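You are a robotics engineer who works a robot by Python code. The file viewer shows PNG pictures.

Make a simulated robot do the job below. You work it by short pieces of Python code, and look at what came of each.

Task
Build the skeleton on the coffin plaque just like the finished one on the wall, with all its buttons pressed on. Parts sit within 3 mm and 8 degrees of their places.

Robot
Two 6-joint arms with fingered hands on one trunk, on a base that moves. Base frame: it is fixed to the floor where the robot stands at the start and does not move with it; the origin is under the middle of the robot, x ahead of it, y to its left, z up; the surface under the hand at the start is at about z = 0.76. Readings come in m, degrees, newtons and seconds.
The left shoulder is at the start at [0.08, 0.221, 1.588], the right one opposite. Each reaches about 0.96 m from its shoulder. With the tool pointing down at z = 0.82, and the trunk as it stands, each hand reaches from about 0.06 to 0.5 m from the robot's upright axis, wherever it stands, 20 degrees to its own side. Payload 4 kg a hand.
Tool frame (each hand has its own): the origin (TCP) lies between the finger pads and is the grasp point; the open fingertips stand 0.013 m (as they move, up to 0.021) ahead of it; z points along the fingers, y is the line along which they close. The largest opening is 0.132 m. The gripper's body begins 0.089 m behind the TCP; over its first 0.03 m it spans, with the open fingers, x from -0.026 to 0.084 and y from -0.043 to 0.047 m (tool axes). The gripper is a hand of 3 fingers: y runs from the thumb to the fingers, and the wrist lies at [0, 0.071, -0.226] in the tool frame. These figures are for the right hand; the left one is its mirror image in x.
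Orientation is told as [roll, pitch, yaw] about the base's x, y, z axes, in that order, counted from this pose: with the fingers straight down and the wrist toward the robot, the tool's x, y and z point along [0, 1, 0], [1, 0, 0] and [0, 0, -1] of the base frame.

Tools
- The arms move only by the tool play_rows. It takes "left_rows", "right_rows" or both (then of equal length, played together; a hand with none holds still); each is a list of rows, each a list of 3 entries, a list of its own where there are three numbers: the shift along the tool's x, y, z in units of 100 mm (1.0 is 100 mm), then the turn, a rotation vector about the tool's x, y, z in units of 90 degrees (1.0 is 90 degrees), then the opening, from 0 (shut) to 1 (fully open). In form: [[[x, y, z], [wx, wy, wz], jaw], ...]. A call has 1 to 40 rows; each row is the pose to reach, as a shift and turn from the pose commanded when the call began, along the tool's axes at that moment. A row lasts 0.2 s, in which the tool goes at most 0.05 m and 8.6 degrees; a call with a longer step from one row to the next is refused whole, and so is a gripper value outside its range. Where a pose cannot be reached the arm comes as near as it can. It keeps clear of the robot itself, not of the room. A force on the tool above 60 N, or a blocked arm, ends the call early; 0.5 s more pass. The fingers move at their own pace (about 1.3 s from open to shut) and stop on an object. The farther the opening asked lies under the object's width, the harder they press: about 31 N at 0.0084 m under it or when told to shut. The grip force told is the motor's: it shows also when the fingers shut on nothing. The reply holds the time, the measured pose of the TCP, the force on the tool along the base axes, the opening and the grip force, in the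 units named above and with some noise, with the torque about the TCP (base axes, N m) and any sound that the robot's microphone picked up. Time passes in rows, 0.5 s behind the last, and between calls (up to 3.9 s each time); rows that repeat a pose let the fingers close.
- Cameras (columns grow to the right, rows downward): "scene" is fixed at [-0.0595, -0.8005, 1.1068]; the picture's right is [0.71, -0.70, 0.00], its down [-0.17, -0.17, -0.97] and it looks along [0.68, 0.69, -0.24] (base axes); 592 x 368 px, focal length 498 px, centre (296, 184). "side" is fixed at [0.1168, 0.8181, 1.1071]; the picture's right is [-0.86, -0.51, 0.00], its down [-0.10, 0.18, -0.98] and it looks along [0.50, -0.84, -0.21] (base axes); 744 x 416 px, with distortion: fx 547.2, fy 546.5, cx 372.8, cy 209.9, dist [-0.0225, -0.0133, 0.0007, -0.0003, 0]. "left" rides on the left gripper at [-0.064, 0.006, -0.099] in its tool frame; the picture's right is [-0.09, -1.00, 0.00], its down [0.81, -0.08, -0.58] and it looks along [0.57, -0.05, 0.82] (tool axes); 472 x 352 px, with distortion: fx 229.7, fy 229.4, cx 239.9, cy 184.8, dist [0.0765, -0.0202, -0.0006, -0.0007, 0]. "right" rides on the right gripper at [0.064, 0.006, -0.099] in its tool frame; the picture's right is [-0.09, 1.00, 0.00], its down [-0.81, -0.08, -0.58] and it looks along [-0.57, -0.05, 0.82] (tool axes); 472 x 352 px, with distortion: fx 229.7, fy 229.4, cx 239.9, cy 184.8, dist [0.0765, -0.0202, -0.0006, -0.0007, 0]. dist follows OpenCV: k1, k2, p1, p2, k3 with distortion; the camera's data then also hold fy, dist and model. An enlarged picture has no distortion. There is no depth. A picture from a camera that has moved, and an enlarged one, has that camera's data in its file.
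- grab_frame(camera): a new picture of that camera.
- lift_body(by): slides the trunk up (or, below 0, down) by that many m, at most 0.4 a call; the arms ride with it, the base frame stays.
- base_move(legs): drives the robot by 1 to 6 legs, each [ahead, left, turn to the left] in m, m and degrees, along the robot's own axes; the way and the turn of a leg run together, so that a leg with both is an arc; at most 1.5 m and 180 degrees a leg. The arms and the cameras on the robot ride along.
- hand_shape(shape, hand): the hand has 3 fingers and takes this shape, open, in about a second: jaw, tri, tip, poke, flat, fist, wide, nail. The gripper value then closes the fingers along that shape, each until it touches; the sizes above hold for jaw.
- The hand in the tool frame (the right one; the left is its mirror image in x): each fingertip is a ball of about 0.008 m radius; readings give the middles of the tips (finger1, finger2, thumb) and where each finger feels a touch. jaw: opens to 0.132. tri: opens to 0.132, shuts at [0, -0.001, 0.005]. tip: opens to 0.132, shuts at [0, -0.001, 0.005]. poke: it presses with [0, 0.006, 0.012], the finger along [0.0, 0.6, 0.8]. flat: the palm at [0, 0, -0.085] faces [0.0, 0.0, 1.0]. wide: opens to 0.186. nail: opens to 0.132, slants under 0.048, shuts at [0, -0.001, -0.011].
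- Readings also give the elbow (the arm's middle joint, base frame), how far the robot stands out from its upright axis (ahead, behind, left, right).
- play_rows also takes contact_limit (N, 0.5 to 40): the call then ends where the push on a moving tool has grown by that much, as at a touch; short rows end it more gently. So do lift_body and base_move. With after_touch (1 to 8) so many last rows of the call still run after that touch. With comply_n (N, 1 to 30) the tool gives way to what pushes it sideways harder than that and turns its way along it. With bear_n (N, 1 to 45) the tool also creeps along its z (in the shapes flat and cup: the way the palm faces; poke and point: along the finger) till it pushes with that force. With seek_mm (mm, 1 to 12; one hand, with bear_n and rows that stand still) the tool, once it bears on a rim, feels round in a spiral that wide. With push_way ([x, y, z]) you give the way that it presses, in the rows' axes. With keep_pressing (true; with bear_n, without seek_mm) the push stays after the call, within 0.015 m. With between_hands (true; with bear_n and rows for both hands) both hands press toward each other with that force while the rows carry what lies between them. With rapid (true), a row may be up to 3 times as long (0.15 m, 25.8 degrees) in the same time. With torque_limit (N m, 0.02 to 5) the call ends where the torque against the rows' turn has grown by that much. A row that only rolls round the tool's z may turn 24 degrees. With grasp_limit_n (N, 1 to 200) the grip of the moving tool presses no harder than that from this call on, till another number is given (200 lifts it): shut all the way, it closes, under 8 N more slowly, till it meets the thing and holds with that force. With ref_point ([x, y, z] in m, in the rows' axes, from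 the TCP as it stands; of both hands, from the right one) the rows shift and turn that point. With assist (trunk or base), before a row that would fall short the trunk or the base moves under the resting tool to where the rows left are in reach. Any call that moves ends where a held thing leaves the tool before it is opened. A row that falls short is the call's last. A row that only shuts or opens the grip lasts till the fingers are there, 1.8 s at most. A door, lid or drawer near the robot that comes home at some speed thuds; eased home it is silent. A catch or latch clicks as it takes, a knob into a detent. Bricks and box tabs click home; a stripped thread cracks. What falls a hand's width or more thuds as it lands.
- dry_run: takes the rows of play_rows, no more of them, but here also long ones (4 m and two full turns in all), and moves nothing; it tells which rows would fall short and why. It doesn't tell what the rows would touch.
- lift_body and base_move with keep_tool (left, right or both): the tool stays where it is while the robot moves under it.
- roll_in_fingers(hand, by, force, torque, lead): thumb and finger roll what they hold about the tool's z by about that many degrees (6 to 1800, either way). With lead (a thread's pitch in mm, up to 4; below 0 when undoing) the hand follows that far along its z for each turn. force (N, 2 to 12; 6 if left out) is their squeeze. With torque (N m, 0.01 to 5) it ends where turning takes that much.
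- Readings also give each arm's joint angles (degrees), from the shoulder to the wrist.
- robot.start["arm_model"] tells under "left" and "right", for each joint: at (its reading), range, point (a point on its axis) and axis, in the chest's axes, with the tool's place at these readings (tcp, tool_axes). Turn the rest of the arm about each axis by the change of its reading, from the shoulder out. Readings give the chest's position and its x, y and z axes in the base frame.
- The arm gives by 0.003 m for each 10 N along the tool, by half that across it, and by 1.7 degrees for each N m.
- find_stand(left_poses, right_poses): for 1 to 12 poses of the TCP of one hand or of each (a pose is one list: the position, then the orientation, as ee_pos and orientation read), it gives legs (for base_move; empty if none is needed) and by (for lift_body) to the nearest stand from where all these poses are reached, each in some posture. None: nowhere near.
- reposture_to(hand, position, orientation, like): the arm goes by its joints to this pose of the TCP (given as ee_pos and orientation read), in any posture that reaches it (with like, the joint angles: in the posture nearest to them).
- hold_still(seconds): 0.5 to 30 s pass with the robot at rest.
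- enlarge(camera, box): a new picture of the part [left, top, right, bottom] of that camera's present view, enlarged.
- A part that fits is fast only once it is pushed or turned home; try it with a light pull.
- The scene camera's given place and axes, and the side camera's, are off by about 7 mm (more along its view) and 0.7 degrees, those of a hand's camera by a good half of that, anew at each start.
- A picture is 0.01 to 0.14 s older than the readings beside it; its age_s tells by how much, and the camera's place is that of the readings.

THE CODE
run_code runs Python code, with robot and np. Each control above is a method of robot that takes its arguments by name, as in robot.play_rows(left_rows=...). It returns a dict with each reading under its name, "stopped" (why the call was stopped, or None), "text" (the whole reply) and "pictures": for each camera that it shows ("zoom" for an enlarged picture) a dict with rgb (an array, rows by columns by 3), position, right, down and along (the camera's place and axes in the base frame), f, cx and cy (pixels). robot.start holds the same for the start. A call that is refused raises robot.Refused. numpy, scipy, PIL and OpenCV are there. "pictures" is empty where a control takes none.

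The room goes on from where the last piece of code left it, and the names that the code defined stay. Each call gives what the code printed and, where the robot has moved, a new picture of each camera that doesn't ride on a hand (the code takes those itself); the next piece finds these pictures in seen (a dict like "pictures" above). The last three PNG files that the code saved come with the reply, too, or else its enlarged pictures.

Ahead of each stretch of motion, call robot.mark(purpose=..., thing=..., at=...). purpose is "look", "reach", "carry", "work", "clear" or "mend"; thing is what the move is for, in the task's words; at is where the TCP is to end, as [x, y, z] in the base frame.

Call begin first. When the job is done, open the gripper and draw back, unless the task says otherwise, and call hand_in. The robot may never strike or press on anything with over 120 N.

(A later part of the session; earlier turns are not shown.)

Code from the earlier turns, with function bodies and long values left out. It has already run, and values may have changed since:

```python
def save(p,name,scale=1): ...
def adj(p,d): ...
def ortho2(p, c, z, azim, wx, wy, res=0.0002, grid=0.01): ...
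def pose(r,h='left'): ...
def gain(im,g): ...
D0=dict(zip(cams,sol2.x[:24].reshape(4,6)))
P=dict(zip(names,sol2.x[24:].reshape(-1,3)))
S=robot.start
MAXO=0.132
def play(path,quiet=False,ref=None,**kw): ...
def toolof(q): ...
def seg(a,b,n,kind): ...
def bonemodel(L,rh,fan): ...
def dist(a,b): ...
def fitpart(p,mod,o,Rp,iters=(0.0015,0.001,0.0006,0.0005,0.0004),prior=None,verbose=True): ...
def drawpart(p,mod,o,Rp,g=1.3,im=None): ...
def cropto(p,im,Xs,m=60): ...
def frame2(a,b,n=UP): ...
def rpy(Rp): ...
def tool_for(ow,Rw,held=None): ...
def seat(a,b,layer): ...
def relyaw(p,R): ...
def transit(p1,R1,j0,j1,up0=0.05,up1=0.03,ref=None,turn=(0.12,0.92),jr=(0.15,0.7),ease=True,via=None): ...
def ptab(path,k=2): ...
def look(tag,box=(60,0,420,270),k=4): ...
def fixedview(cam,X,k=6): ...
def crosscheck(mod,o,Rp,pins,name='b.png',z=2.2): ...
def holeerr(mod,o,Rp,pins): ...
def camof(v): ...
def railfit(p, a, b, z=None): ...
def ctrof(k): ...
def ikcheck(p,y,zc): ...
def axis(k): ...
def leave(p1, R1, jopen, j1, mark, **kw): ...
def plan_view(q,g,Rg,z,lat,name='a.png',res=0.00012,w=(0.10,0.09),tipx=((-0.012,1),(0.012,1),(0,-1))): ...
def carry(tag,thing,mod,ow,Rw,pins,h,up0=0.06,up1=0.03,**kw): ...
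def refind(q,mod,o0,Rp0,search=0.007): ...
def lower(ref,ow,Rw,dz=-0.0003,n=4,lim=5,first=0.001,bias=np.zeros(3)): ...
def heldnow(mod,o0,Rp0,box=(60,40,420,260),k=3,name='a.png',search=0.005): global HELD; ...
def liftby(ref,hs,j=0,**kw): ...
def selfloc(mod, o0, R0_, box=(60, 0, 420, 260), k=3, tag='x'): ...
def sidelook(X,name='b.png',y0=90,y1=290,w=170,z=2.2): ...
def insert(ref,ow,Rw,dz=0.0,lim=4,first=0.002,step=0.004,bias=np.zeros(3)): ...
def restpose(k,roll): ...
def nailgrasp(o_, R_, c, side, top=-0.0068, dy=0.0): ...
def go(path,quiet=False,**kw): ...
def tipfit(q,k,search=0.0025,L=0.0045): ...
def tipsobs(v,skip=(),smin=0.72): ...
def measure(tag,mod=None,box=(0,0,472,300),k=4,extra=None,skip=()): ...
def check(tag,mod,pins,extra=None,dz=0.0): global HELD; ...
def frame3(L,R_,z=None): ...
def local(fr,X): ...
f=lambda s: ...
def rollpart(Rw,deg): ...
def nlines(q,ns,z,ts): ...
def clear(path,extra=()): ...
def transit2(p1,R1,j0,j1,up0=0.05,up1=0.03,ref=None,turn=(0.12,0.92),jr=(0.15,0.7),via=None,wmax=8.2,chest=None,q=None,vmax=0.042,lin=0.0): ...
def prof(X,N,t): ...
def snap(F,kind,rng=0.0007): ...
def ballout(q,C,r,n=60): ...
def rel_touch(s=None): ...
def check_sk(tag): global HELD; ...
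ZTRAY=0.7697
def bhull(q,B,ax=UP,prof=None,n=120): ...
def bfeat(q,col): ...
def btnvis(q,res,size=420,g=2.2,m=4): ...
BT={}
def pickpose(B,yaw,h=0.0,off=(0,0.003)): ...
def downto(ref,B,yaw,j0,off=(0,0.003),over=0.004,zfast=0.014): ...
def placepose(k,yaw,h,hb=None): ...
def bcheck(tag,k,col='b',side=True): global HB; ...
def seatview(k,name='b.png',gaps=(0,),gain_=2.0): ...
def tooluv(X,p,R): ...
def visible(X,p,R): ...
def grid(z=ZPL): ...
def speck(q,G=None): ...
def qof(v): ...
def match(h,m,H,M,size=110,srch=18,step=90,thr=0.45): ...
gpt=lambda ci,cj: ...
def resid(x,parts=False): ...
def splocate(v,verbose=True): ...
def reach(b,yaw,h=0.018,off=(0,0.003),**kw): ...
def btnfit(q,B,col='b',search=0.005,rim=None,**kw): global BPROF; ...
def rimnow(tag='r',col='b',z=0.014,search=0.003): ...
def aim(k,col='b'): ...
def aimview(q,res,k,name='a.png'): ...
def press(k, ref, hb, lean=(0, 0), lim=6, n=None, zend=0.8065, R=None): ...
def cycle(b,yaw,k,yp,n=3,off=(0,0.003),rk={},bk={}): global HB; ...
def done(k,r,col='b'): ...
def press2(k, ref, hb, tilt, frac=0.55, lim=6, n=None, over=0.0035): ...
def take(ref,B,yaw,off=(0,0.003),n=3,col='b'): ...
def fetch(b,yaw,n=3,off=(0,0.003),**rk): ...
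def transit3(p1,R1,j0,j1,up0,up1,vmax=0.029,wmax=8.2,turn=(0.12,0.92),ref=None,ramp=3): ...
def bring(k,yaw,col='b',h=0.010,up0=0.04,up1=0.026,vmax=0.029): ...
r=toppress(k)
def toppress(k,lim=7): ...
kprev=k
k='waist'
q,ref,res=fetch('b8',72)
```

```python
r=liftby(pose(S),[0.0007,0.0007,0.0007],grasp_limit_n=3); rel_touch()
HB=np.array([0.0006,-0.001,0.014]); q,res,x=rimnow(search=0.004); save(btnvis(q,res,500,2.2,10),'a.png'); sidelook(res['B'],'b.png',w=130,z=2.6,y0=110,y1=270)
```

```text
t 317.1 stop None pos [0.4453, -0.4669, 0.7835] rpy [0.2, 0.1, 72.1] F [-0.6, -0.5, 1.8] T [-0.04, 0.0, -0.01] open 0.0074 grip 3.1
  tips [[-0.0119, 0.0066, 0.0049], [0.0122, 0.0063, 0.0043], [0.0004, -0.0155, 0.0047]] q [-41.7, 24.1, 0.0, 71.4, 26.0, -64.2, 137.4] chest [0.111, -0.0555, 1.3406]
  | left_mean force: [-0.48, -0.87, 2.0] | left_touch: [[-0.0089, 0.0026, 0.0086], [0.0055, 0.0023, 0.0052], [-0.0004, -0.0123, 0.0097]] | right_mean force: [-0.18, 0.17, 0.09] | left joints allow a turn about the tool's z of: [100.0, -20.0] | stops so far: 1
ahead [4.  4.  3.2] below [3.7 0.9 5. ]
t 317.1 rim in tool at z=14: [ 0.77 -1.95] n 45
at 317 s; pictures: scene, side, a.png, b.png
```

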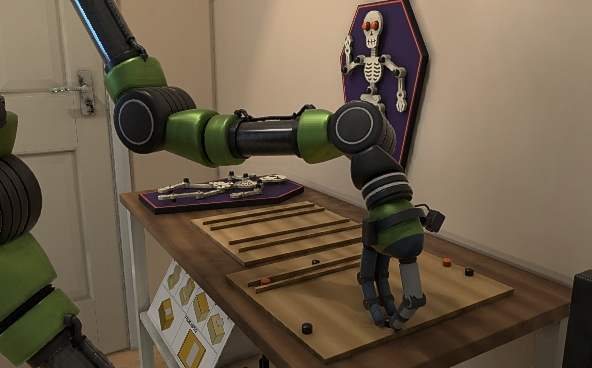

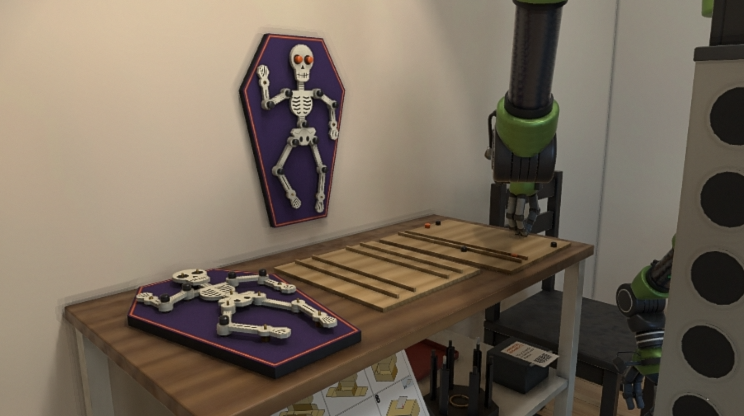

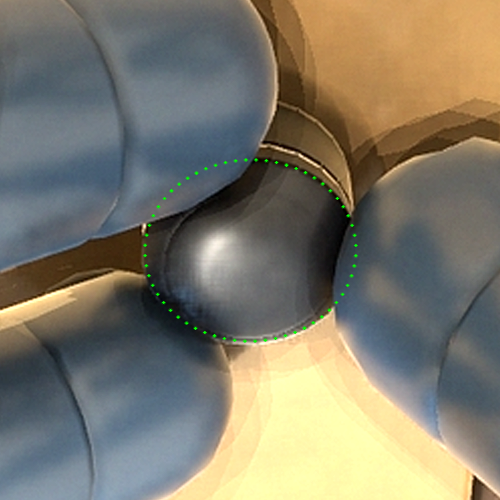

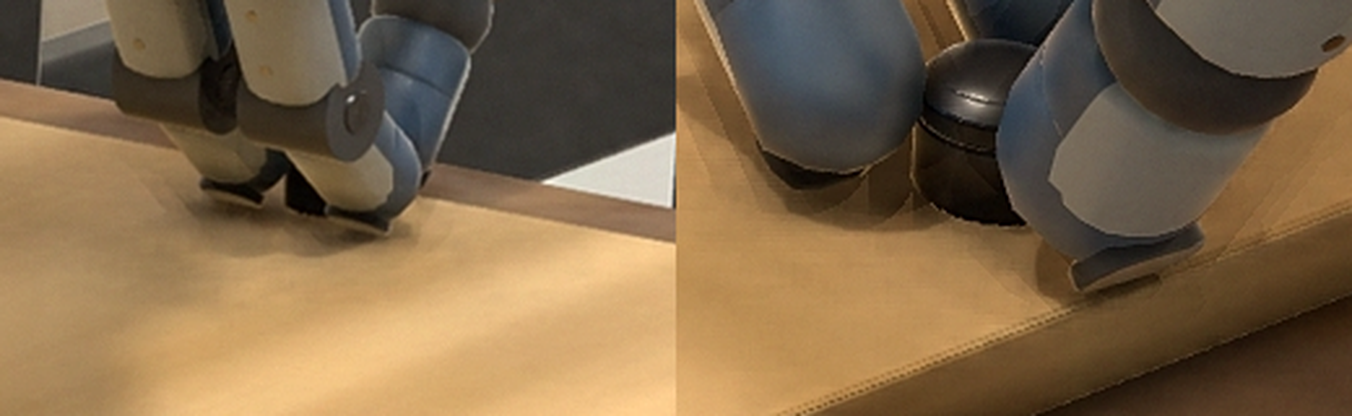

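```python
robot.mark(purpose='carry',thing='black button',at=placepose(k,120,-0.0057)[0].tolist())
r=liftby(pose(S),[0.0015,0.004,0.008]); rel_touch()
q,res,x=rimnow(search=0.005); save(btnvis(q,res,500,2.2,10),'a.png'); sidelook(res['B'],'b.png',w=130,z=2.6,y0=110,y1=270)
```

```text
t 318.1 stop None pos [0.4471, -0.4665, 0.7908] rpy [0.2, 0.1, 72.1] F [0.0, 0.3, 0.5] T [0.0, 0.0, 0.01] open 0.0073 grip 2.7
  tips [[-0.0119, 0.0066, 0.0049], [0.0122, 0.0063, 0.0043], [0.0004, -0.0155, 0.0047]] q [-41.7, 24.2, 0.0, 72.5, 25.7, -65.4, 138.0] chest [0.1112, -0.0556, 1.3406]
  | left_touch: [[-0.0064, 0.0013, 0.0064], [0.0065, 0.0018, 0.0053], [0.0017, -0.0093, 0.0051]] | left joints allow a turn about the tool's z of: [100.0, -20.0] | stops so far: 1
ahead [5.3 4.5 6.2] below [1.5 1.  0.4]
t 318.1 rim in tool at z=14: [ 0.8  -1.85] n 44
at 318 s; pictures: scene, side, a.png, b.png
```

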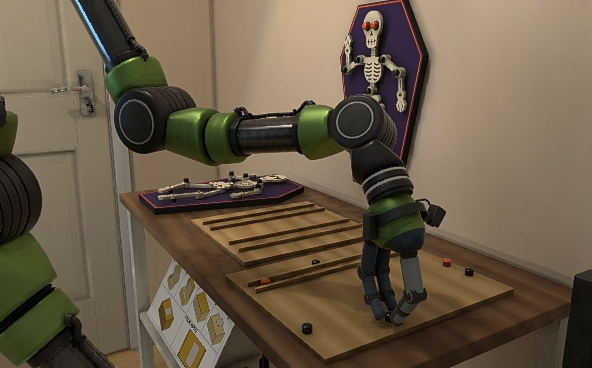

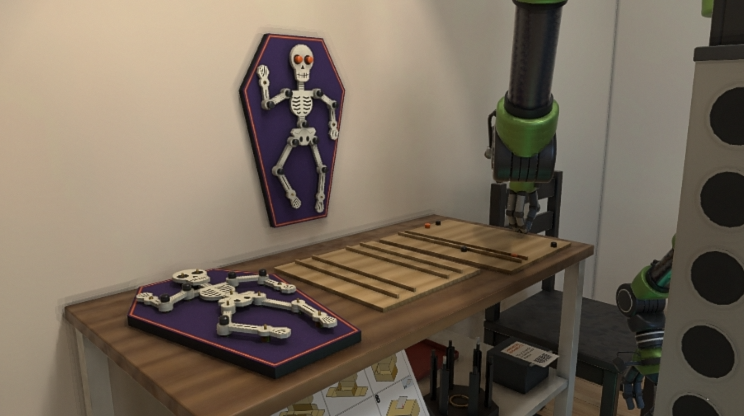

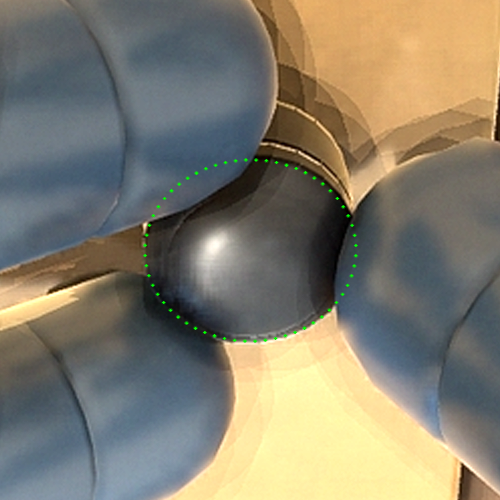

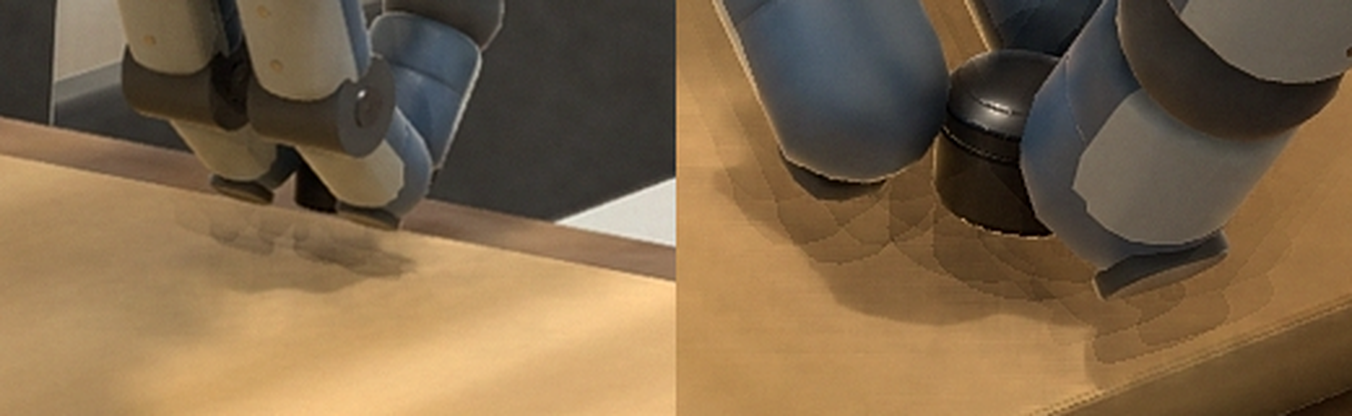

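```python
HB=np.array([0.0005,-0.0015,0.0138])
q,ref,res,new,m=bring(k,126,up0=0.033); aimview(q,res,k)
```

```text
wall gap 146 mm at row 19 low z [784, 804, 811, 816, 820, 823, 826, 828, 829, 824] lean [0, 0, 0, 0, 0, 0, 0, 0, 0, 0]
rows 30 ikerr 0.0000 margins [ 53.  60.  26. 124.  14.  31.] maxstep [5. 3. 6. 1. 3. 2.] end [ 54.  10. 100.  40. -98. 111.]
t 325.3 stop None pos [0.7198, 0.2295, 0.8247] rpy [-0.2, 0.0, 125.9] F [0.5, 0.3, 0.0] T [-0.02, -0.01, -0.02] open 0.0068 grip 2.8
  tips [[-0.0119, 0.0066, 0.0049], [0.0121, 0.0068, 0.0057], [-0.0002, -0.0153, 0.003]] q [53.8, 8.9, 0.0, 99.9, 39.6, -97.5, 109.9] chest [0.1134, -0.0544, 1.3413]
  | left_touch: [[-0.0059, 0.0024, 0.0056], [0.0046, 0.0025, 0.006], [0.001, -0.0079, 0.0053]] | left joints allow a turn about the tool's z of: [30.0, -60.0] | stops so far: 1
ahead [4.2 4.3 7.4] below [0.7 0.3 2.3]
speckle n 80 med mm 0.008 dpos [ 0.43 -1.87 -0.56] drot [-0.06  0.08  0.06]
rim in tool [ 0.15 -1.26 13.8 ] n 36 expected [ 0.5 -1.5 13.8] pin in tool [ 0.15  0.15 21.72]
at 325 s; pictures: scene, side, a.png
```

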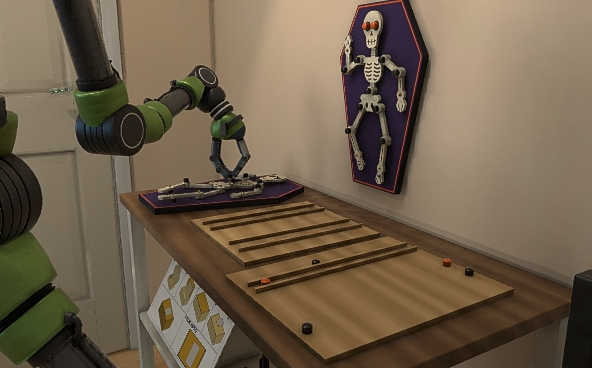

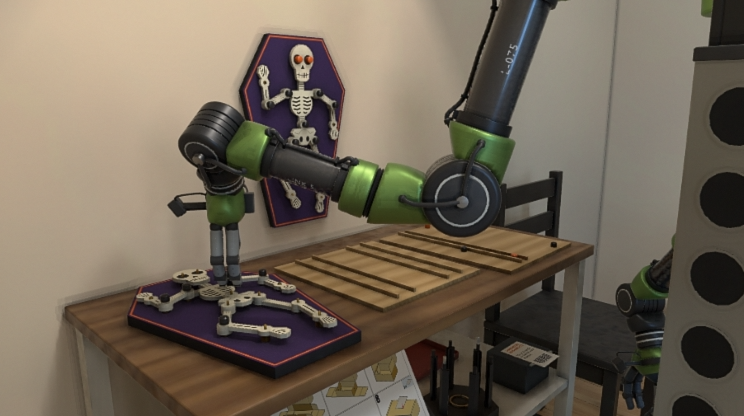

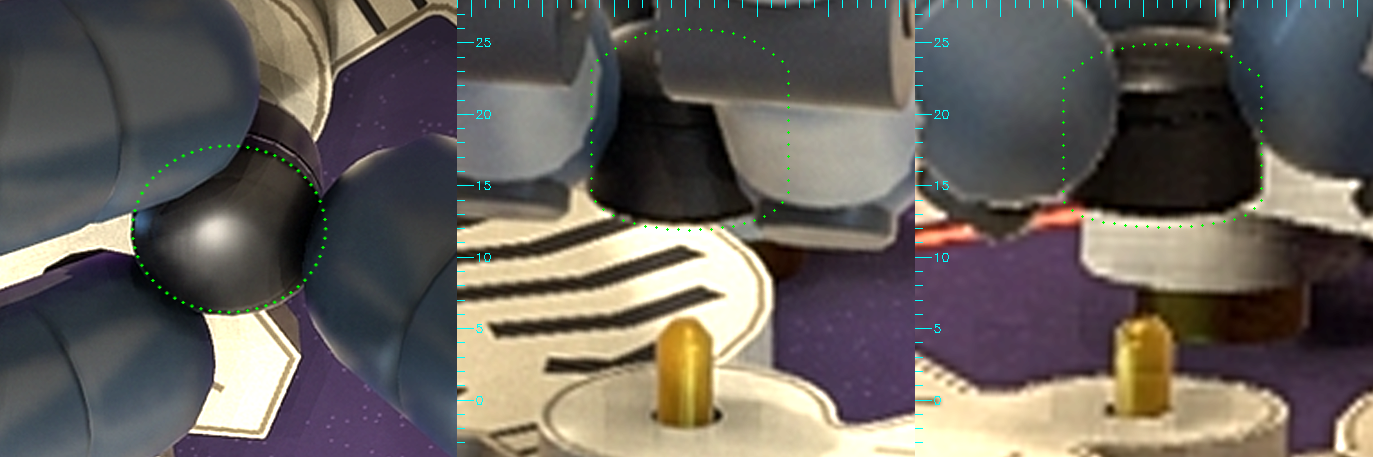

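```python
def onpin(k,ref,hb,tilt=(0,0),col='b',**kw):
    r=press2(k,ref,hb,tilt,over=0.0035,**kw)
    if r.get('heard')!='snap':
        v=look('s',(0,0,472,352),4); q,n=splocate(v); rf=toolof(q); x=rf[1].T@(np.r_[P[k][:2],0.7961]-rf[0]); print('seat in tool',np.round(x*1000,2))
        if x[2]>0.0155 or np.linalg.norm(x[:2]-np.asarray(hb)[:2])>0.002: seatview(k); raise Exception('not down')
        r=toppress(k)
    done(k,r,col); return r
r=onpin(k,ref,(0.0001,-0.0011,0.0131)); seatview(k)
```

```text
t 327.3 stop None pos [0.719, 0.2314, 0.8094] rpy [-0.3, 0.0, 125.8] F [-0.1, 0.8, 3.4] T [0.01, 0.04, 0.01] open 0.0065 grip 2.7
  tips [[-0.0121, 0.005, 0.0047], [0.0128, 0.0055, 0.0045], [0.0002, -0.0139, 0.0033]] q [53.9, 8.4, 0.0, 97.8, 39.5, -95.7, 108.1] chest [0.1129, -0.0545, 1.3414]
  | left_touch: [[-0.0073, 0.003, 0.0107], [0.0116, 0.0039, 0.0128], [0.0012, -0.0084, 0.0047]] | left joints allow a turn about the tool's z of: [30.0, -60.0] | stops so far: 1
ahead [2.  1.6 5.5] below [6.  8.3 1.4]
HEARD None
speckle n 67 med mm 0.008 dpos [ 0.23  0.98 -0.63] drot [-0.01  0.03  0.04]
seat in tool [-0.4 -1.1 12. ]
t 329.6 stop stopped in row 7 (left hand): the force on the tool changed by as much as was asked; the commanded pose now lies on the row's line, as far along as the tool got pos [0.7199, 0.2317, 0.814] rpy [-0.4, 0.1, 126.0] F [1.9, -0.9, 2.2] T [-0.02, 0.0, 0.01] open 0.0027 grip 4.8
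  tips [[-0.0122, 0.0051, 0.0048], [0.0122, 0.0056, 0.0039], [0.0003, -0.0096, 0.0022]] q [53.8, 8.5, 0.0, 98.6, 39.5, -96.2, 108.7] chest [0.1135, -0.0546, 1.3412]
  | left_touch: [[-0.006, 0.0032, 0.009], [0.0078, 0.0021, 0.0092], [-0.0005, -0.0047, 0.0082]] | left joints allow a turn about the tool's z of: [30.0, -60.0] | heard: snap | stops so far: 1 | stopped in row 7 (left hand): the force on the tool changed by as much as was asked; the commanded pose now lies on the row's line, as far along as the tool got
ahead [1.9 3.5 4.9] below [4.2 5.3 6. ]
HEARD snap
at 330 s; pictures: scene, side, b.png
```

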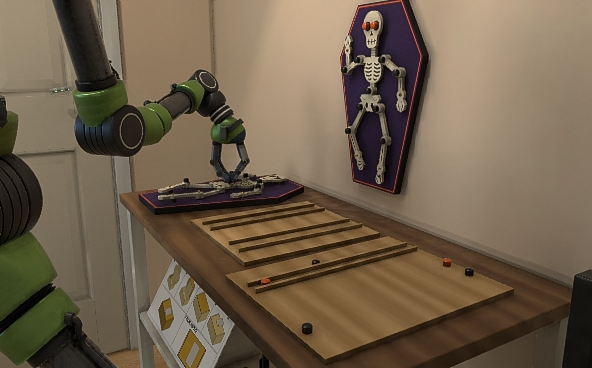

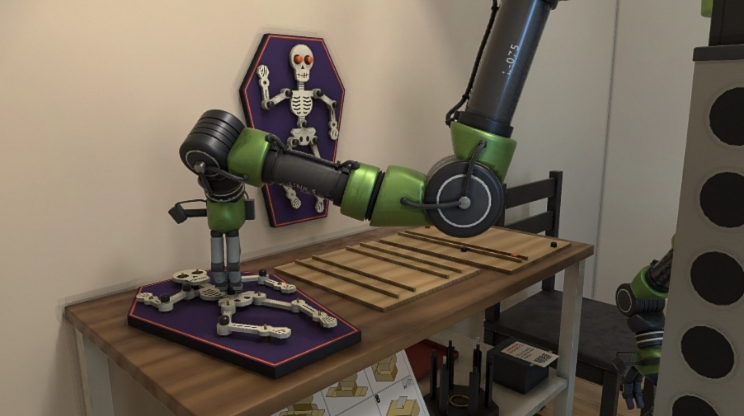

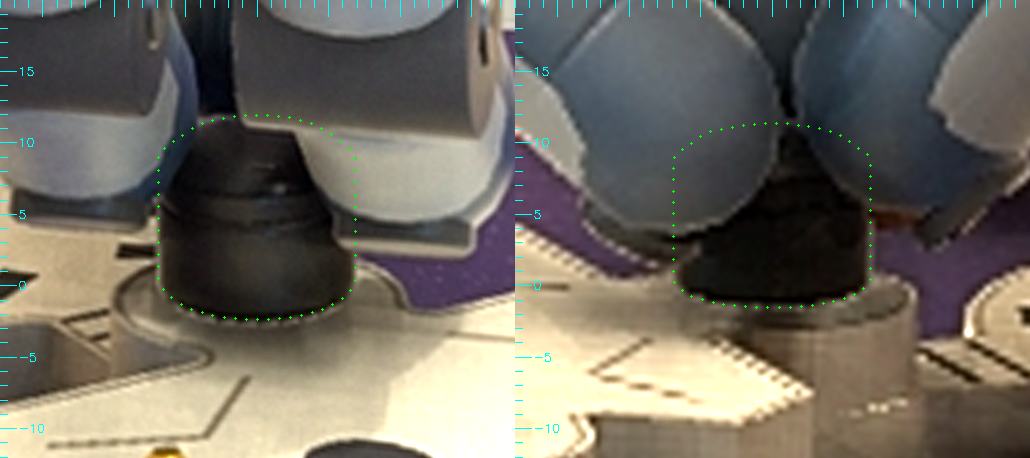

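```python
kprev=k; k='hipL'
q,ref,res=fetch('b9',62); seatview(kprev)
```

```text
code99:12: RuntimeWarning: invalid value encountered in arccos
  lean=[np.degrees(np.arccos(-R[2,2])) for p,R,j in path]
code99:13: RuntimeWarning: invalid value encountered in cast
  print('wall gap %.0f mm at row %d'%(gw*1000,iw),'low z',np.round(np.array(zs[::3])*1000).astype(int).tolist(),'lean',np.round(lean[::3]).astype(int).tolist())
wall gap 171 mm at row 0 low z [802, 831, 837, 839, 839, 836, 829, 794] lean [0, 0, 0, 0, 0, 0, 0, -9223372036854775808]
rows 23 ikerr 0.0000 margins [ 53.  53.  17. 124.  14.  28.] maxstep [8. 4. 6. 2. 3. 3.] end [-48.  13.  92.  26. -74. 138.]
btn [ 0.3587 -0.4045  0.7697] inl 118/120 med 0.047
hover [ 0.3553 -0.4061  0.803 ] button in tool [-2.2  3.1 33.3]
t 337.6 stop stopped in row 8 (left hand): the force on the tool changed by as much as was asked; the commanded pose now lies on the row's line, as far along as the tool got pos [0.3552, -0.4075, 0.7831] rpy [0.3, 0.3, 61.8] F [-0.8, 0.3, 0.2] T [0.01, 0.0, 0.02] open 0.0203 grip 0.1
  tips [[-0.0115, 0.0187, 0.0052], [0.0118, 0.0176, 0.0054], [0.0003, -0.0194, 0.0041]] q [-48.6, 11.8, 0.0, 89.2, 26.8, -70.7, 136.8] chest [0.111, -0.0547, 1.3402]
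  | left_touch: [-, -, [-0.0034, -0.0208, 0.0156]] | left joints allow a turn about the tool's z of: [80.0, -30.0] | stops so far: 1 | stopped in row 8 (left hand): the force on the tool changed by as much as was asked; the commanded pose now lies on the row's line, as far along as the tool got
t 338.9 stop None pos [0.3558, -0.406, 0.7834] rpy [0.2, 0.3, 61.8] F [0.6, 1.1, 1.5] T [-0.03, 0.02, 0.0] open 0.0032 grip 3.1
  tips [[-0.0122, 0.0102, 0.0058], [0.0126, 0.0091, 0.005], [0.0004, -0.0099, 0.0041]] q [-48.5, 11.7, 0.0, 89.3, 26.8, -70.8, 136.8] chest [0.1108, -0.0545, 1.3403]
  | left_touch: [[-0.0084, 0.0073, 0.009], [0.0062, 0.0059, 0.0051], [-0.0014, -0.0036, 0.0067]] | left joints allow a turn about the tool's z of: [80.0, -30.0] | stops so far: 1
ahead [2.9 3.2 6.3] below [3.2 0.1 2.6]
btn [ 0.3594 -0.4045  0.7697] inl 57/120 med 0.047
in tool [-1.11  2.56 12.69]
at 339 s; pictures: scene, side, c.png, a.png, b.png
```

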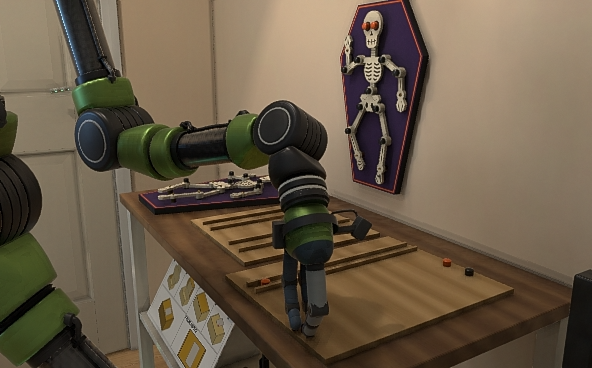

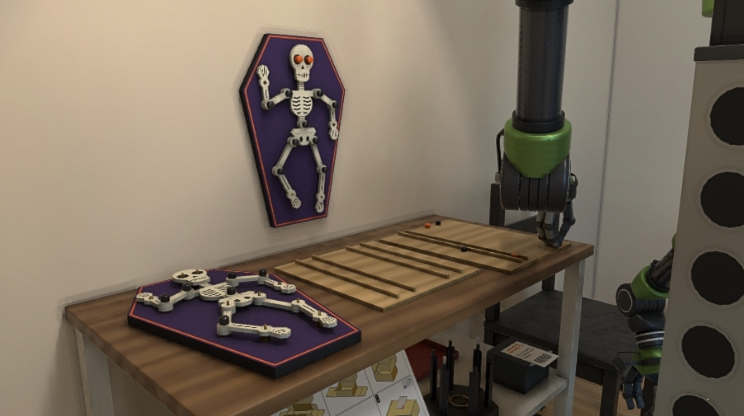

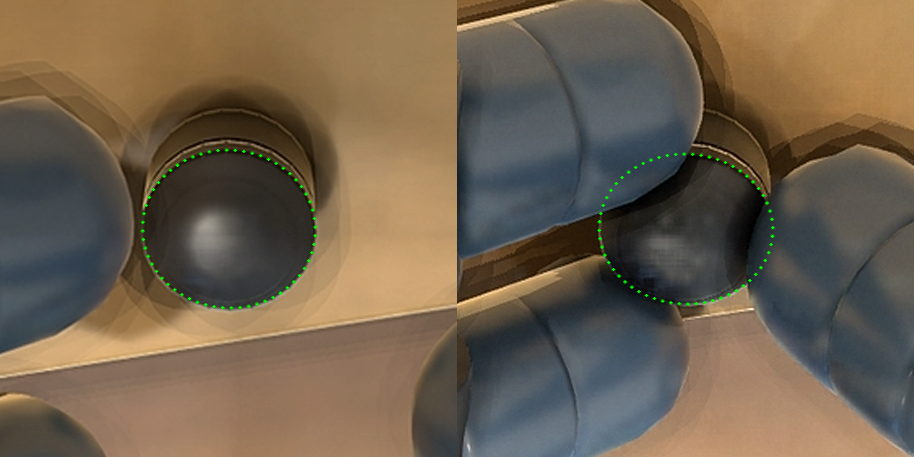

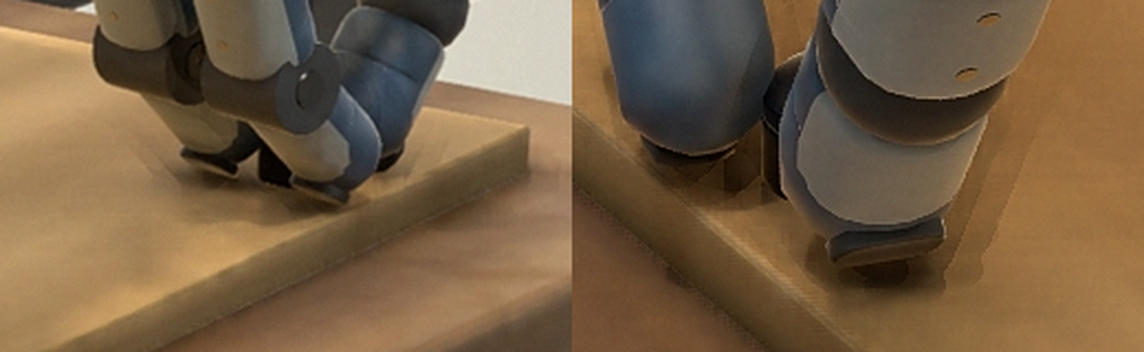

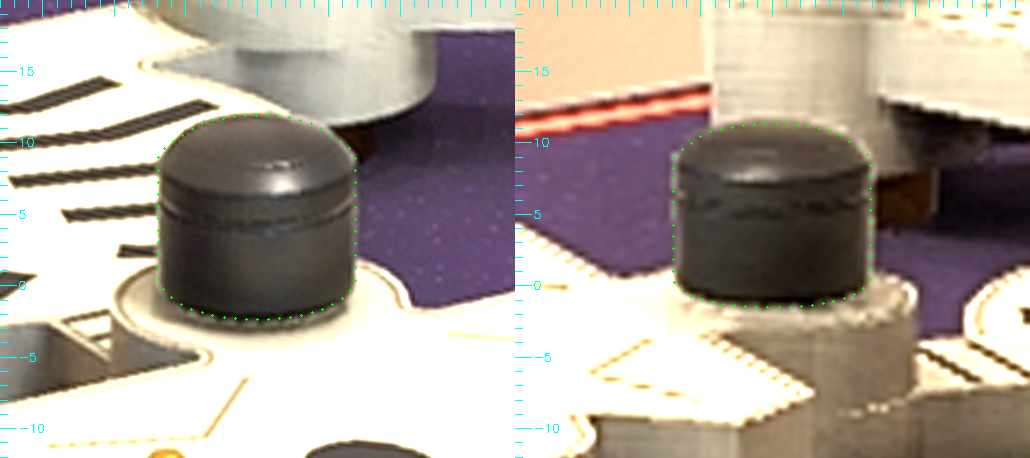

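```python
import warnings; warnings.filterwarnings('ignore')
HB=np.array([-0.0004,0.0026,0.0138])
q,ref,res,new,m=bring(k,128); aimview(q,res,k)
```

```text
wall gap 202 mm at row 29 low z [777, 801, 809, 815, 819, 822, 825, 828, 829, 824] lean [0, 0, 0, 0, 0, 0, 0, 0, 0, 0]
rows 30 ikerr 0.0000 margins [ 48.  50.  18. 123.  10.  33.] maxstep [6. 3. 5. 1. 3. 2.] end [  59.    8.  102.   40. -101.  109.]
t 346.1 stop None pos [0.6898, 0.2657, 0.8248] rpy [-0.2, 0.3, 128.0] F [0.5, -1.0, 0.0] T [-0.03, -0.01, -0.02] open 0.0034 grip 2.9
  tips [[-0.0119, 0.0099, 0.0052], [0.0126, 0.0091, 0.005], [0.0004, -0.0099, 0.0041]] q [59.8, 7.2, 0.0, 102.3, 40.6, -100.3, 107.6] chest [0.1123, -0.0522, 1.3424]
  | left_touch: [[-0.0059, 0.0065, 0.0059], [0.0055, 0.005, 0.0064], [-0.0007, -0.0044, 0.0068]] | left joints allow a turn about the tool's z of: [20.0, -60.0] | stops so far: 1
ahead [3.4 4.1 5.5] below [0.7 1.4 2.7]
speckle n 64 med mm 0.004 dpos [ 1.14 -0.29 -0.2 ] drot [-0.05  0.07  0.01]
rim in tool [-0.87  2.5  13.8 ] n 44 expected [-0.4  2.6 13.8] pin in tool [-1.37  0.06 23.18]
at 346 s; pictures: scene, side, a.png
```

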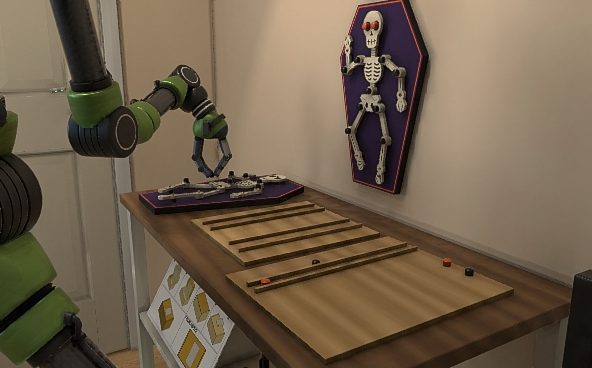

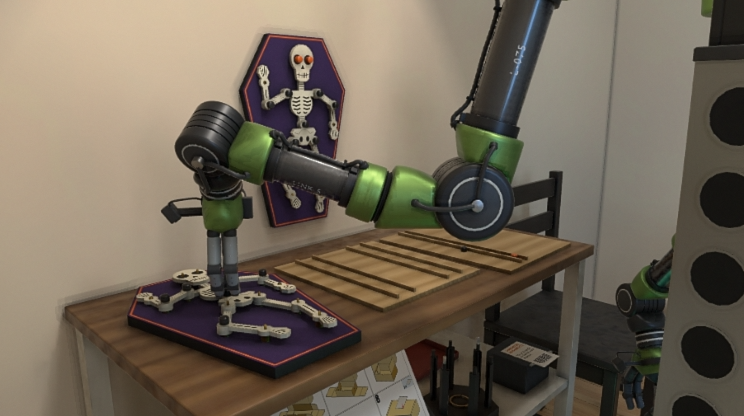

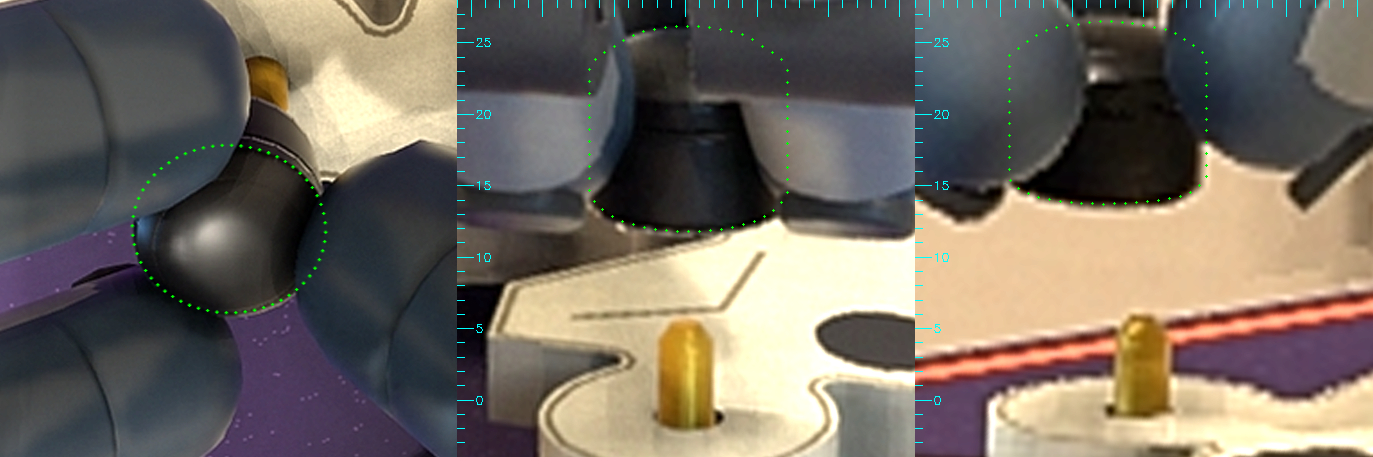

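```python
r=onpin(k,ref,(-0.0009,0.0027,0.014))
kprev=k; k='hipR'; print(ikcheck(pickpose(BT['b6'],99)[0],99,1.341))
q,ref,res=fetch('b6',99); seatview(kprev)
```

```text
t 348.2 stop None pos [0.6925, 0.2631, 0.8095] rpy [-0.5, 0.3, 128.2] F [3.0, 1.1, 3.2] T [-0.02, -0.05, -0.04] open 0.0034 grip 2.6
  tips [[-0.0119, 0.0099, 0.0052], [0.0121, 0.008, 0.0055], [0.0004, -0.0099, 0.0041]] q [59.4, 6.7, 0.0, 100.1, 40.3, -97.9, 106.0] chest [0.1118, -0.0524, 1.3424]
  | left_touch: [[-0.0063, 0.0072, 0.0059], [0.0057, 0.0047, 0.0057], [0.0012, -0.0071, 0.0093]] | left joints allow a turn about the tool's z of: [30.0, -60.0] | stops so far: 1
ahead [2.7 3.3 2.8] below [0.7 0.2 5.2]
HEARD None
speckle n 65 med mm 0.005 dpos [-0.02 -0.87  0.39] drot [0.01 0.1  0.12]
seat in tool [-1.41  3.14 12.62]
t 350.3 stop stopped in row 7 (left hand): the force on the tool changed by as much as was asked; the commanded pose now lies on the row's line, as far along as the tool got pos [0.6933, 0.2642, 0.8143] rpy [-0.6, 0.3, 128.2] F [1.2, -0.6, 2.8] T [-0.03, -0.05, 0.01] open 0.0034 grip 4.9
  tips [[-0.0117, 0.009, 0.0039], [0.0125, 0.0054, 0.0033], [0.0003, -0.005, 0.0015]] q [59.5, 6.7, 0.0, 101.0, 40.3, -98.5, 106.4] chest [0.1123, -0.0522, 1.3423]
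  | left_touch: [[-0.0063, 0.0071, 0.0119], -, [0.0001, -0.0026, 0.0083]] | left joints allow a turn about the tool's z of: [20.0, -60.0] | heard: snap | stops so far: 1 | stopped in row 7 (left hand): the force on the tool changed by as much as was asked; the commanded pose now lies on the row's line, as far along as the tool got
ahead [1.9 nan 2.4] below [8.  nan 6.8]
HEARD snap
{'D': 0.705, 'q6': 47, 'q7': 141, 'rel': 152, 'wall': 23}
wall gap 28 mm at row 22 low z [802, 831, 837, 839, 839, 836, 829, 794] lean [1, 1, 1, 0, 0, 0, 0, 0]
rows 23 ikerr 0.0000 margins [ 48.  66.  31. 124.  14.  22.] maxstep [ 6.  6. 12.  2.  6.  3.] end [-25.  45.  39.  23. -50. 143.]
btn [ 0.6697 -0.4657  0.7697] inl 109/120 med 0.034
hover [ 0.6686 -0.47    0.8003] button in tool [-1.9  4.1 30.6]
t 358.2 stop None pos [0.6703, -0.468, 0.7846] rpy [0.4, 0.1, 99.2] F [-1.3, 0.8, 2.0] T [0.01, -0.03, 0.02] open 0.021 grip 0.0
  tips [[-0.0123, 0.0177, 0.0053], [0.0116, 0.0179, 0.0049], [-0.0002, -0.0188, 0.0039]] q [-24.7, 44.9, 0.0, 35.8, 24.7, -46.8, 140.8] chest [0.1128, -0.0549, 1.3404]
  | left_touch: [[-0.0141, 0.0165, 0.0142], -, [-0.004, -0.0199, 0.0148]] | left joints allow a turn about the tool's z of: [20.0, -20.0] | stops so far: 1
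t 359.1 stop None pos [0.6705, -0.4684, 0.7851] rpy [0.3, 0.4, 99.1] F [0.2, -1.3, 4.3] T [-0.05, -0.02, -0.01] open 0.0035 grip 0.9
  tips [[-0.0115, 0.0105, 0.005], [0.0121, 0.01, 0.006], [0.0002, -0.0126, 0.0044]] q [-24.7, 44.9, 0.0, 36.0, 24.7, -46.8, 140.8] chest [0.1128, -0.055, 1.3404]
  | left_touch: [[-0.0051, 0.0062, 0.0054], [0.007, 0.0067, 0.0059], [-0.0008, -0.0102, 0.012]] | left joints allow a turn about the tool's z of: [20.0, -20.0] | stops so far: 1
ahead [4.3 3.3 2.4] below [ 0.4 -0.1  7.6]
t 359.8 stop None pos [0.6704, -0.468, 0.7845] rpy [0.5, 0.3, 99.1] F [1.0, -1.1, 2.5] T [-0.06, 0.01, -0.02] open 0.0058 grip 3.1
  tips [[-0.0126, 0.0088, 0.0046], [0.0121, 0.011, 0.0051], [-0.0007, -0.0117, 0.0039]] q [-24.7, 44.8, 0.0, 36.0, 24.7, -46.8, 140.8] chest [0.1129, -0.055, 1.3404]
  | left_mean force: [0.51, -1.26, 2.65] | left_touch: [[-0.0054, 0.0061, 0.0053], [0.0075, 0.0072, 0.0047], [0.0, -0.0083, 0.0093]] | right_mean force: [-0.2, 0.11, 0.47] | left joints allow a turn about the tool's z of: [20.0, -20.0] | stops so far: 1
ahead [2.7 3.8 3.4] below [ 0.7 -0.4  5.4]
btn [ 0.6688 -0.4665  0.7697] inl 54/120 med 0.055
in tool [ 1.22  2.61 13.76]
at 360 s; pictures: scene, side, c.png, a.png, b.png
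```

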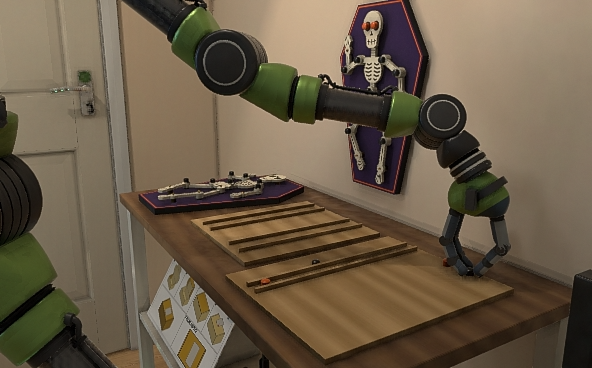

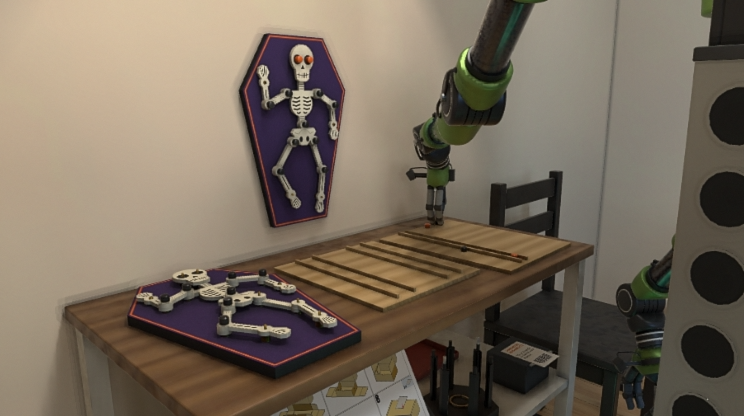

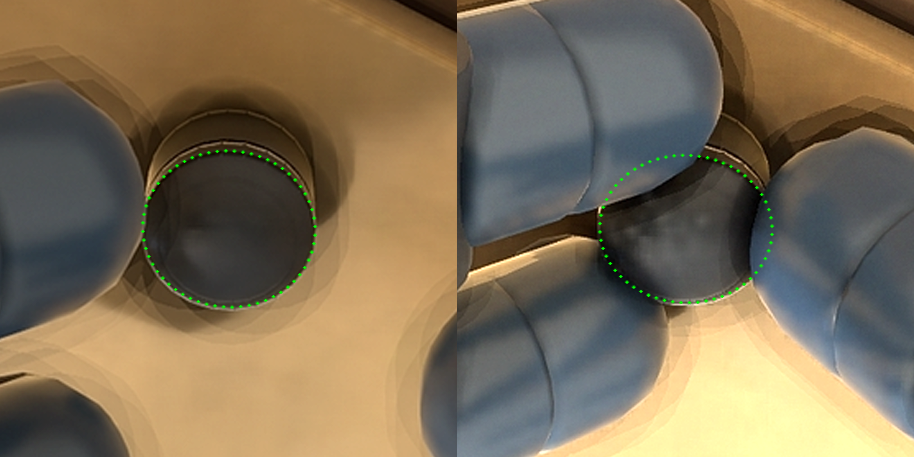

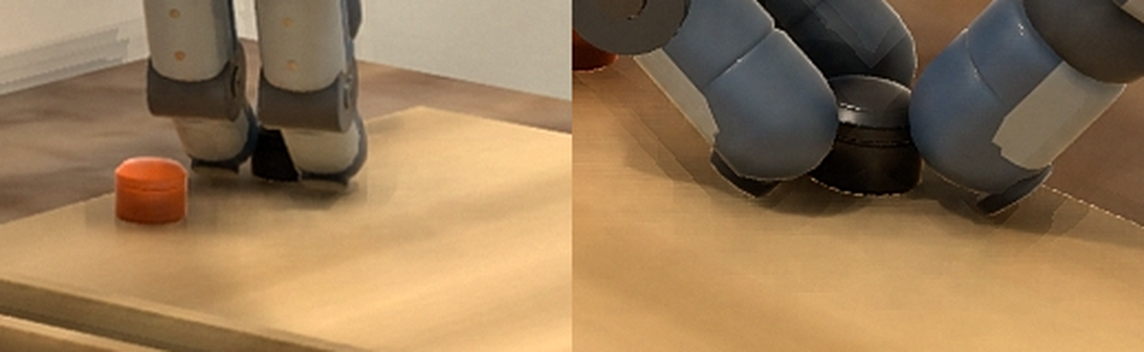

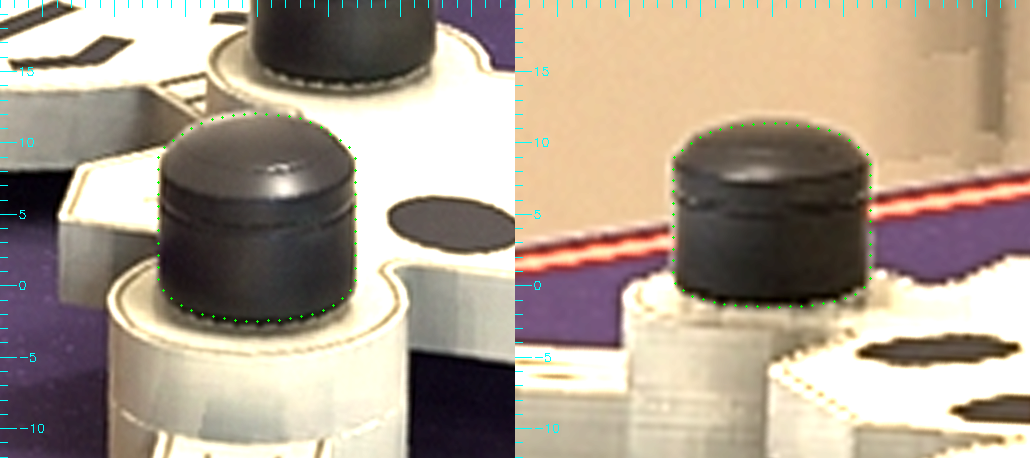

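```python
HB=np.array([0.0008,0.0026,0.0138])
q,ref,res,new,m=bring(k,123); aimview(q,res,k)
```

```text
wall gap 28 mm at row 0 low z [778, 803, 811, 817, 821, 825, 827, 829, 824] lean [1, 1, 0, 0, 0, 0, 0, 0, 0]
rows 27 ikerr 0.0000 margins [ 54.  66.  32. 124.  13.  25.] maxstep [ 4.  5. 10.  1.  5.  2.] end [  53.    4.  108.   40. -101.  110.]
t 366.3 stop None pos [0.6808, 0.2101, 0.8269] rpy [-0.5, 0.0, 122.7] F [0.9, 0.1, 0.5] T [0.01, 0.03, 0.03] open 0.0044 grip 3.4
  tips [[-0.0126, 0.0088, 0.0046], [0.0121, 0.011, 0.0051], [-0.0007, -0.0117, 0.0039]] q [53.6, 2.8, 0.0, 107.8, 40.3, -100.5, 108.7] chest [0.1118, -0.0534, 1.3416]
  | left_touch: [[-0.0058, 0.0062, 0.0061], [0.0063, 0.0067, 0.0061], [0.0013, -0.0043, 0.0055]] | left joints allow a turn about the tool's z of: [20.0, -60.0] | stops so far: 1
ahead [2.6 4.3 7.4] below [1.5 1.  1.6]
speckle n 55 med mm 0.005 dpos [-0.97 -0.23 -1.5 ] drot [-0.04  0.04  0.  ]
rim in tool [ 0.5  2.9 13.8] n 38 expected [ 0.8  2.6 13.8] pin in tool [ 1.22  2.79 24.49]
at 366 s; pictures: scene, side, a.png
```

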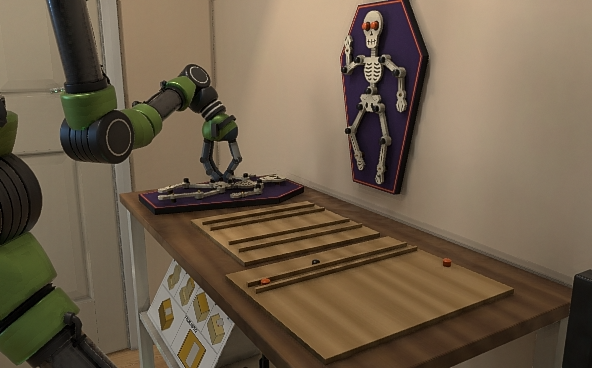

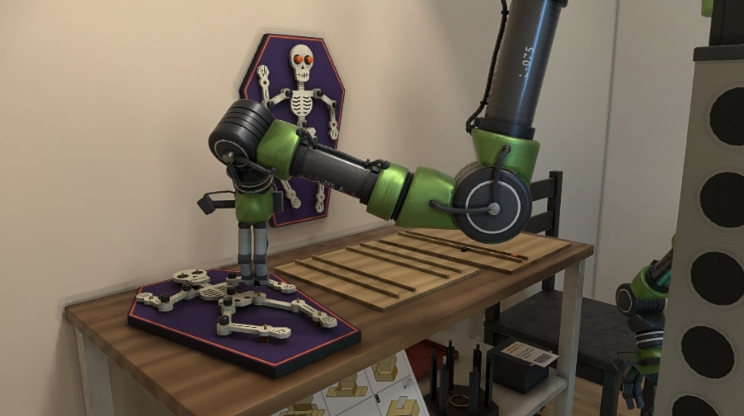

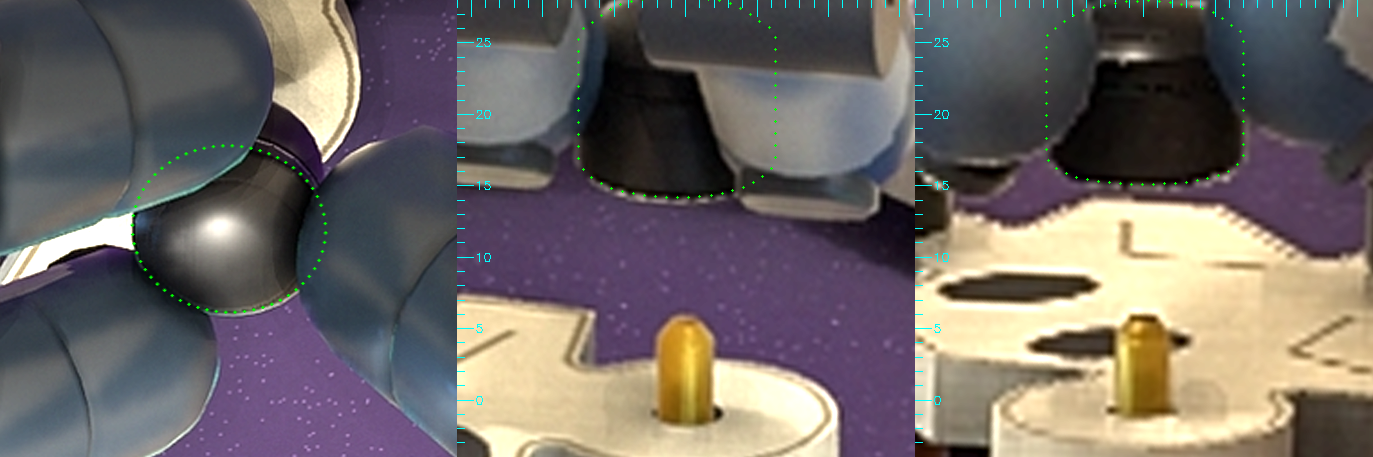

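```python
r=onpin(k,ref,(0.0004,0.0029,0.0138))
kprev=k; k='knR'; YB=77.2
q,ref,res=reach('b2',YB,h=0.024,off=(0,-0.009))
v=look('b2w',(118,20,354,234),4); qw=adj(v,D0['left']); res=btnfit(qw,res['B'],'b',0.002); ref=toolof(qw); B=res['B']
im=gain(ortho2(qw,B,ZTRAY+0.008,YB-90,0.07,0.09,0.0001,grid=0.01),1.5); save(im,'a.png'); seatview(kprev)
```

```text
t 368.2 stop None pos [0.6814, 0.2091, 0.8098] rpy [-0.6, 0.0, 122.8] F [-1.7, 0.9, 4.7] T [0.0, 0.06, 0.02] open 0.0042 grip 2.5
  tips [[-0.0126, 0.0088, 0.0046], [0.0121, 0.011, 0.0051], [-0.0007, -0.0117, 0.0039]] q [53.5, 2.3, 0.0, 105.3, 40.0, -98.2, 106.8] chest [0.1119, -0.0523, 1.3397]
  | left_touch: [[-0.0067, 0.0059, 0.0091], [0.0063, 0.008, 0.0094], [-0.0003, -0.0042, 0.0048]] | left joints allow a turn about the tool's z of: [20.0, -60.0] | stops so far: 1
ahead [2.9 3.  7.5] below [4.5 4.3 0.9]
HEARD None
speckle n 46 med mm 0.004 dpos [ 0.2   0.47 -1.18] drot [-0.    0.08 -0.06]
seat in tool [ 0.65  3.48 12.55]
t 370.7 stop stopped in row 7 (left hand): the force on the tool changed by as much as was asked; the commanded pose now lies on the row's line, as far along as the tool got pos [0.6808, 0.2091, 0.8138] rpy [-0.6, -0.1, 122.7] F [-1.2, 0.6, 2.5] T [0.05, 0.01, -0.03] open 0.0001 grip 5.1
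  tips [[-0.0119, 0.0058, 0.0055], [0.0113, 0.0072, 0.0053], [0.0004, -0.0079, 0.0024]] q [53.4, 2.3, 0.0, 106.1, 40.0, -98.7, 107.3] chest [0.1121, -0.0521, 1.3395]
  | left_touch: [[-0.0059, 0.0058, 0.01], [0.0069, 0.0059, 0.011], [0.0012, -0.0028, 0.0076]] | left joints allow a turn about the tool's z of: [20.0, -60.0] | heard: snap | stops so far: 1 | stopped in row 7 (left hand): the force on the tool changed by as much as was asked; the commanded pose now lies on the row's line, as far along as the tool got
ahead [-0.   1.3  5.1] below [4.5 5.7 5.2]
HEARD snap
wall gap 165 mm at row 7 low z [802, 833, 839, 839, 833, 800] lean [1, 1, 0, 0, 0, 0]
rows 17 ikerr 0.0000 margins [ 54.  58.  22. 124.  13.  39.] maxstep [7. 3. 4. 1. 3. 3.] end [-21.   2. 106.  31. -83. 130.]
btn [ 0.5203 -0.2674  0.7697] inl 116/120 med 0.030
hover [ 0.5258 -0.2592  0.8065] button in tool [ 3.6 -8.9 36.8]
btn [ 0.5204 -0.2674  0.7697] inl 116/120 med 0.028
at 375 s; pictures: scene, side, a.png, b.png
```

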